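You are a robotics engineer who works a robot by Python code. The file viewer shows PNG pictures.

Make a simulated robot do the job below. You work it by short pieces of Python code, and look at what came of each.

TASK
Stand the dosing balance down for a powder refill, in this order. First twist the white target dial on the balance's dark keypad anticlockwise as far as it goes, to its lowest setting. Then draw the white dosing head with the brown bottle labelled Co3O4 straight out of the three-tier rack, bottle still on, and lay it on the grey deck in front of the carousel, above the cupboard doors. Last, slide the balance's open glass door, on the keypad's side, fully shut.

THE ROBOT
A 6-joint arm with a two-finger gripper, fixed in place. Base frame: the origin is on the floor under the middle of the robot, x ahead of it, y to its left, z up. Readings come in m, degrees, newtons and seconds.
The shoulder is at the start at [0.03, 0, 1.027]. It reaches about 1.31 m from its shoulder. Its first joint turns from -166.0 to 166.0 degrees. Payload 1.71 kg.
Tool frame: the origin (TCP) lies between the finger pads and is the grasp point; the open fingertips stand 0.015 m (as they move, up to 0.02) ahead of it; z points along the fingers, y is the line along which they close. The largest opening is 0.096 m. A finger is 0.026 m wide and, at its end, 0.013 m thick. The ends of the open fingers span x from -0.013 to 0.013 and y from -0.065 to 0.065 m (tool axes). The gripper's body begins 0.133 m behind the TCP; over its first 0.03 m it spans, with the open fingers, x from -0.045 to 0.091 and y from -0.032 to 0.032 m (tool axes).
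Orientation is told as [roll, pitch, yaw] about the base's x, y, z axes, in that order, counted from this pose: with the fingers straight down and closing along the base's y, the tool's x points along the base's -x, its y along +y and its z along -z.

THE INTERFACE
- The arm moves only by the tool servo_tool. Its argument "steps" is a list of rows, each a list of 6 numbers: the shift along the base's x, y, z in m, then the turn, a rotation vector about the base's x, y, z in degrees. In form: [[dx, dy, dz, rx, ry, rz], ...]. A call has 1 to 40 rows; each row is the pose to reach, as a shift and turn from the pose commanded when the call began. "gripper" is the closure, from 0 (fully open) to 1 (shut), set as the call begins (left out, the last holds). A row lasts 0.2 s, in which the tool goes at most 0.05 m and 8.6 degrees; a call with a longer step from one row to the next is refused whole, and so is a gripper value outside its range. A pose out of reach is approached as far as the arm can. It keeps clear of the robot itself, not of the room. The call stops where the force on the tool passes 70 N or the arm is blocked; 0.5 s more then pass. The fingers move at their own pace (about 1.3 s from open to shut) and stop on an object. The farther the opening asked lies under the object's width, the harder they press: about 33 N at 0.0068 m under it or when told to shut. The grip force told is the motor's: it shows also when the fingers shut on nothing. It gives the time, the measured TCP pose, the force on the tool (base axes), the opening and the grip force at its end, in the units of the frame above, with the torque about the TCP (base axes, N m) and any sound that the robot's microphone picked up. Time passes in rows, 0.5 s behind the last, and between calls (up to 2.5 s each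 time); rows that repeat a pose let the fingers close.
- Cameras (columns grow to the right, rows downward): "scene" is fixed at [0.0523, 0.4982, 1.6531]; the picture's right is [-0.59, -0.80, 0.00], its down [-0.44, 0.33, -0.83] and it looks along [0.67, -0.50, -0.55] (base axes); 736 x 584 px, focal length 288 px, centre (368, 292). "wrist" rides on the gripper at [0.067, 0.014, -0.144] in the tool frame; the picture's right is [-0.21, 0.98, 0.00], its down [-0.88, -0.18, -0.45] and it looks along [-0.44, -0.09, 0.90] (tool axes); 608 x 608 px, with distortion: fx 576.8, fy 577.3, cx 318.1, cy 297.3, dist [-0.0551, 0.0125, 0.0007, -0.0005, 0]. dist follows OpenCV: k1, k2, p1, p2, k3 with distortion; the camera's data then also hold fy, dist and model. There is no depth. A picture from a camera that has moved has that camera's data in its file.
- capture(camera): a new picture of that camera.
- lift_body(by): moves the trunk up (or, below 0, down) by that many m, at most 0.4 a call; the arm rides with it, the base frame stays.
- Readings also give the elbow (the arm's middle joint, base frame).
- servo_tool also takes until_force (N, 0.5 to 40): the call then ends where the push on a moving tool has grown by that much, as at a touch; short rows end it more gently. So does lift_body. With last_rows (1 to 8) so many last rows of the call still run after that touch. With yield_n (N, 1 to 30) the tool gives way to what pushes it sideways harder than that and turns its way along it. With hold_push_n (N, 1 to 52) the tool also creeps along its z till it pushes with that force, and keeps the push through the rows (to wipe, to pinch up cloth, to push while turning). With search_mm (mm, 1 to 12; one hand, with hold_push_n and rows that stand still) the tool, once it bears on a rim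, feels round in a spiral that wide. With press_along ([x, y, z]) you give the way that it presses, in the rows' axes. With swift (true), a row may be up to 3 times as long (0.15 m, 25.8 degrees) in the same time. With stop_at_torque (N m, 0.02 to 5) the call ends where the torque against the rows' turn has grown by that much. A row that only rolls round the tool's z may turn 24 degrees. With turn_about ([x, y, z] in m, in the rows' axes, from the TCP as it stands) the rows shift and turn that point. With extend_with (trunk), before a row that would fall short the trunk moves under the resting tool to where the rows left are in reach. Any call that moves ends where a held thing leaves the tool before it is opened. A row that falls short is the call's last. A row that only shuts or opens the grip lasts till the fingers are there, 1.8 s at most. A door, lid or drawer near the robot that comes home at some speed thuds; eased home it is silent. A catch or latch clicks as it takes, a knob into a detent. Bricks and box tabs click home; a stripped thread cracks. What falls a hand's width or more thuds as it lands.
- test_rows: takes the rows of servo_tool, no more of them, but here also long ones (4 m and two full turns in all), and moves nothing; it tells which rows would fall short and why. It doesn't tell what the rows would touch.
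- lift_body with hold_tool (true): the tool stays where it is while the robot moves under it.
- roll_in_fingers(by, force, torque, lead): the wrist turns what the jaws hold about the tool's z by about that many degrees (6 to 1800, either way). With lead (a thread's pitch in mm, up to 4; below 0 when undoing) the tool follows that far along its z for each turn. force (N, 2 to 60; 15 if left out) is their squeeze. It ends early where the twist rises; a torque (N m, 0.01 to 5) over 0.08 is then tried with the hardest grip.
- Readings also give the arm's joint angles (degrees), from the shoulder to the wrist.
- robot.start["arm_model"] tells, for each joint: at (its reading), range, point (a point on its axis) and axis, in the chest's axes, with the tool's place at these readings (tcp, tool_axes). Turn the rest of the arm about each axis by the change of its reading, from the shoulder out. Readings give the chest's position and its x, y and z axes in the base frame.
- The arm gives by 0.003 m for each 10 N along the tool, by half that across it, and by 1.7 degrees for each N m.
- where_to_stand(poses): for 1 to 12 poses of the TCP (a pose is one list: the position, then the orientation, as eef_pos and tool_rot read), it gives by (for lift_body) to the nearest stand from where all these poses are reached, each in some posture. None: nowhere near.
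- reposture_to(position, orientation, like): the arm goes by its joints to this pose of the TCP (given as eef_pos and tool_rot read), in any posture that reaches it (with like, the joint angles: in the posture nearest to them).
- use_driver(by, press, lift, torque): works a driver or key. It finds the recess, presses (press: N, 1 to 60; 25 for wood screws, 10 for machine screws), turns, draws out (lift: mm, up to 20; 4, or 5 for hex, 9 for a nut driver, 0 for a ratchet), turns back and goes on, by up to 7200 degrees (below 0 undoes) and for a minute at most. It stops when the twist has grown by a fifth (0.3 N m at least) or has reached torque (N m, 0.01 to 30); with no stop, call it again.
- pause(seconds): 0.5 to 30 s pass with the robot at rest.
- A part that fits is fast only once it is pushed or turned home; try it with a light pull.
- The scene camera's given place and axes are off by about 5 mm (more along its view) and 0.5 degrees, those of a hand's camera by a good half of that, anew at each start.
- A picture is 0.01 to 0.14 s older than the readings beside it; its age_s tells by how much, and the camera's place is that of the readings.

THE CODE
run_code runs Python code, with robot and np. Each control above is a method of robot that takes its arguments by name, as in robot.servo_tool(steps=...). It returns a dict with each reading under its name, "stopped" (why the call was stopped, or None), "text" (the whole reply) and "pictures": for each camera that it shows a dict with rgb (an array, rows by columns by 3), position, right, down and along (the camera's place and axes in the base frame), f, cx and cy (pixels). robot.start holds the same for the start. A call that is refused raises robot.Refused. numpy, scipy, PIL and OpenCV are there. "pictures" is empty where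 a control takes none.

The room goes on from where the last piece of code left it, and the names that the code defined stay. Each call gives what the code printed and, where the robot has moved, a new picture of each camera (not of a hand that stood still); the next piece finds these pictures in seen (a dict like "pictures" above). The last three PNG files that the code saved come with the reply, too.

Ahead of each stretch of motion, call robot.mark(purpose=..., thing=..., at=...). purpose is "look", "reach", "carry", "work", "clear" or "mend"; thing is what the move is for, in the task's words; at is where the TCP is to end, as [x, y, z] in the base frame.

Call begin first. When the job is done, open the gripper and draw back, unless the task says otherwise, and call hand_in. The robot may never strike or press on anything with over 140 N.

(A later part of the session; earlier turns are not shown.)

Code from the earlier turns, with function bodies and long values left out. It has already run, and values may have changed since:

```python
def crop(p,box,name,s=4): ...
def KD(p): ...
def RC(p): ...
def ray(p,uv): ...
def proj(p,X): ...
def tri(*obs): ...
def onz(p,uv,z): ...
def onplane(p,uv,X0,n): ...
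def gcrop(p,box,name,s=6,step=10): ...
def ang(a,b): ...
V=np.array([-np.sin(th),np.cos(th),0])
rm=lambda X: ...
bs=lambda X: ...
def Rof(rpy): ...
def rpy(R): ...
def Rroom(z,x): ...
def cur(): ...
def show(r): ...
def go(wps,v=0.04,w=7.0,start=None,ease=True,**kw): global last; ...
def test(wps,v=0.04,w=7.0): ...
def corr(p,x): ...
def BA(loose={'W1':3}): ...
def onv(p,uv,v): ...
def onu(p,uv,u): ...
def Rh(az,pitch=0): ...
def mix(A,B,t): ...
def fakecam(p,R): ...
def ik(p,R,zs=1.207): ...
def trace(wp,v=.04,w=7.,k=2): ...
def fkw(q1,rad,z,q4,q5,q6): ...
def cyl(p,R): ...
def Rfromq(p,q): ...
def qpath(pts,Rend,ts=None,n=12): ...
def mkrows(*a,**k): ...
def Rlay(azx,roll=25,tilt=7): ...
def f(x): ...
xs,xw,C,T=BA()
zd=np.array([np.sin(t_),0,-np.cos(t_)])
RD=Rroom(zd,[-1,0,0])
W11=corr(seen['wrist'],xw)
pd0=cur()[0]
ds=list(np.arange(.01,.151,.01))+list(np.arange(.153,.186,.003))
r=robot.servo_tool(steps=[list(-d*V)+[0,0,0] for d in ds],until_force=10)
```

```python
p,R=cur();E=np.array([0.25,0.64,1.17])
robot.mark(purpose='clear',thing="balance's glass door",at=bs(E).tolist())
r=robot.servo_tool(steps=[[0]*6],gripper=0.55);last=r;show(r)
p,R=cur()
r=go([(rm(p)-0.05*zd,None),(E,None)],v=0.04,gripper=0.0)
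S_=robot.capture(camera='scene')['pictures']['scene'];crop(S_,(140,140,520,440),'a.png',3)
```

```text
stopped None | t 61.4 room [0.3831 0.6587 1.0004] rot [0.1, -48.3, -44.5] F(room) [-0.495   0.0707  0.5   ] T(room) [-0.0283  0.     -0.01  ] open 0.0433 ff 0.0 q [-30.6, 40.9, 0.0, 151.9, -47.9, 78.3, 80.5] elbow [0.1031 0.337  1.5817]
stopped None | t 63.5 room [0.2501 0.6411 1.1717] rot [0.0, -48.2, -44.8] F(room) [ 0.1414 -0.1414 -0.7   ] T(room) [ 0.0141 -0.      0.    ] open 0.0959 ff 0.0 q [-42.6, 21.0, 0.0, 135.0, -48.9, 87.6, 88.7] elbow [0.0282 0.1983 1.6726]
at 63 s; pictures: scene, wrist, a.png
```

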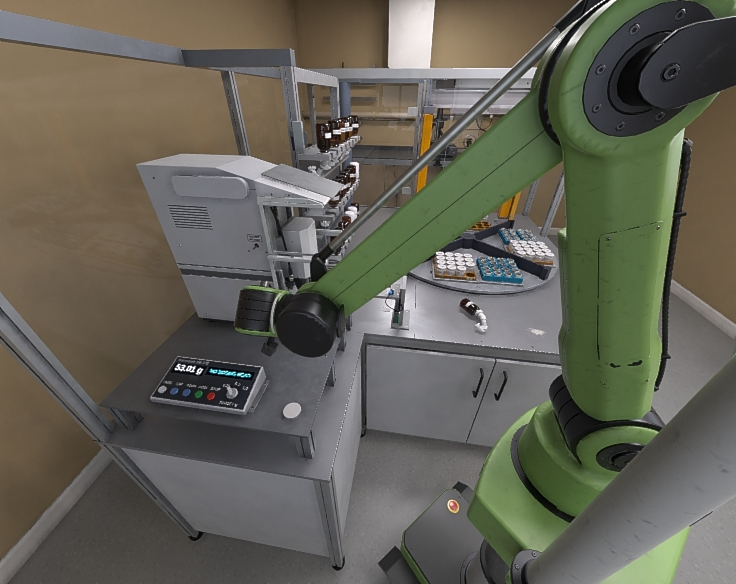

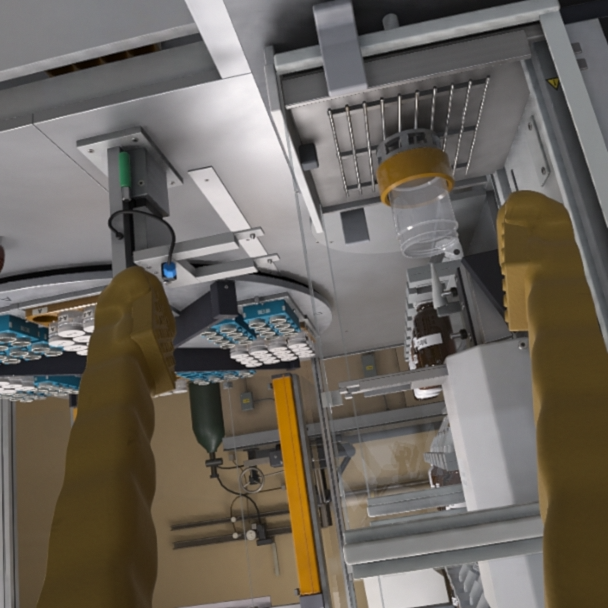

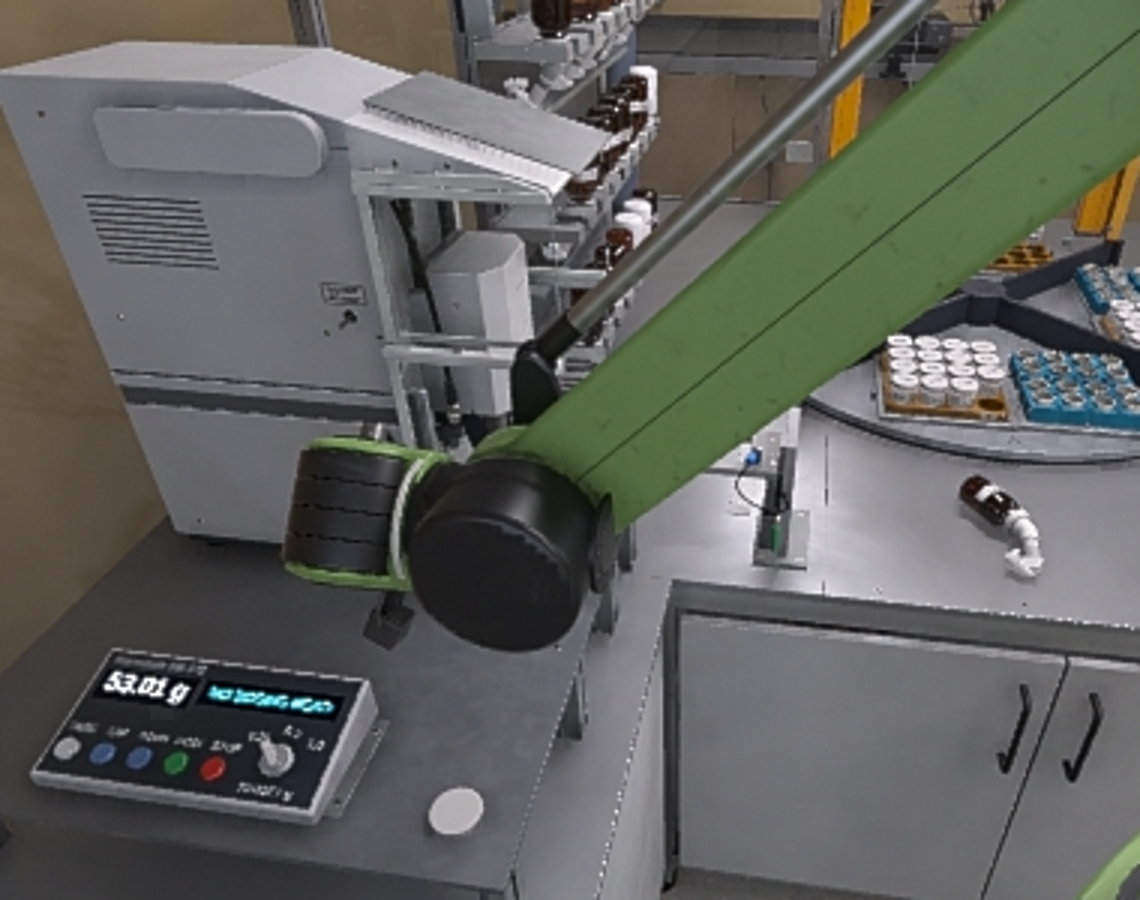

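```python
W13=corr(seen['wrist'],xw)
for k in ['h1','h2','db','dbt','rear']: print(k,proj(W13,bs(T[k]-[0,.1635,0])))
gcrop(W13,(245,0,405,130),'a.png',6)
```

```text
h1 [[330.5426  96.0392]]
h2 [[367.6151  87.3094]]
db [[273.3232  55.1704]]
dbt [[277.7892  74.2299]]
rear [[557.0843  -6.2341]]
at 63 s; pictures: a.png
```

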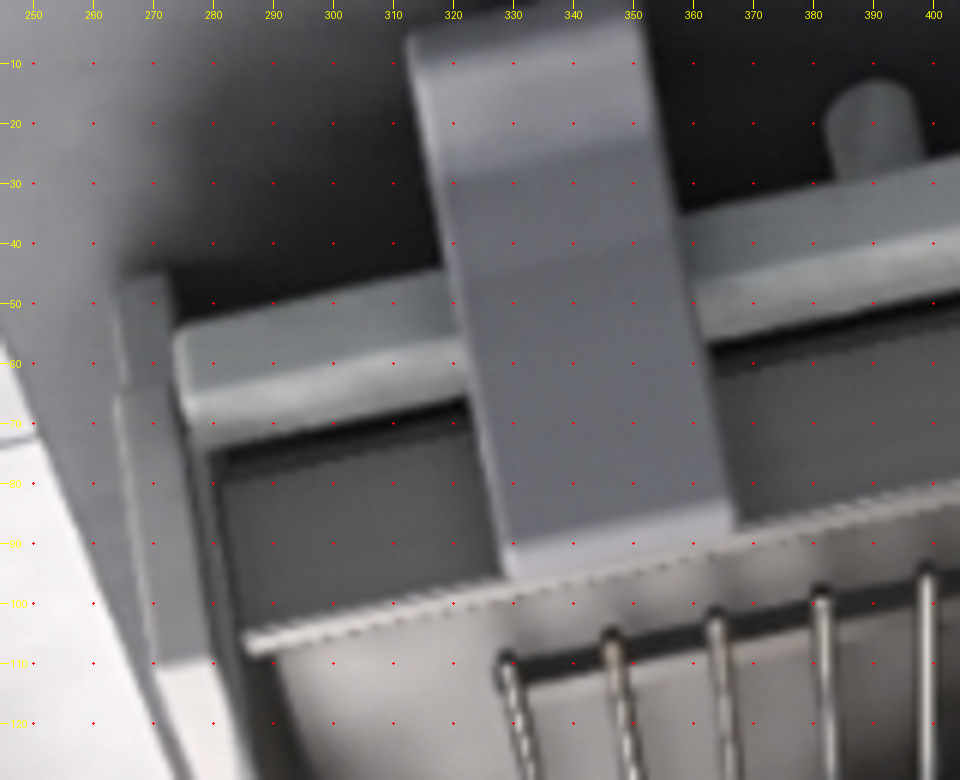

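Request:
hand_in()

```text
Handed in.
```

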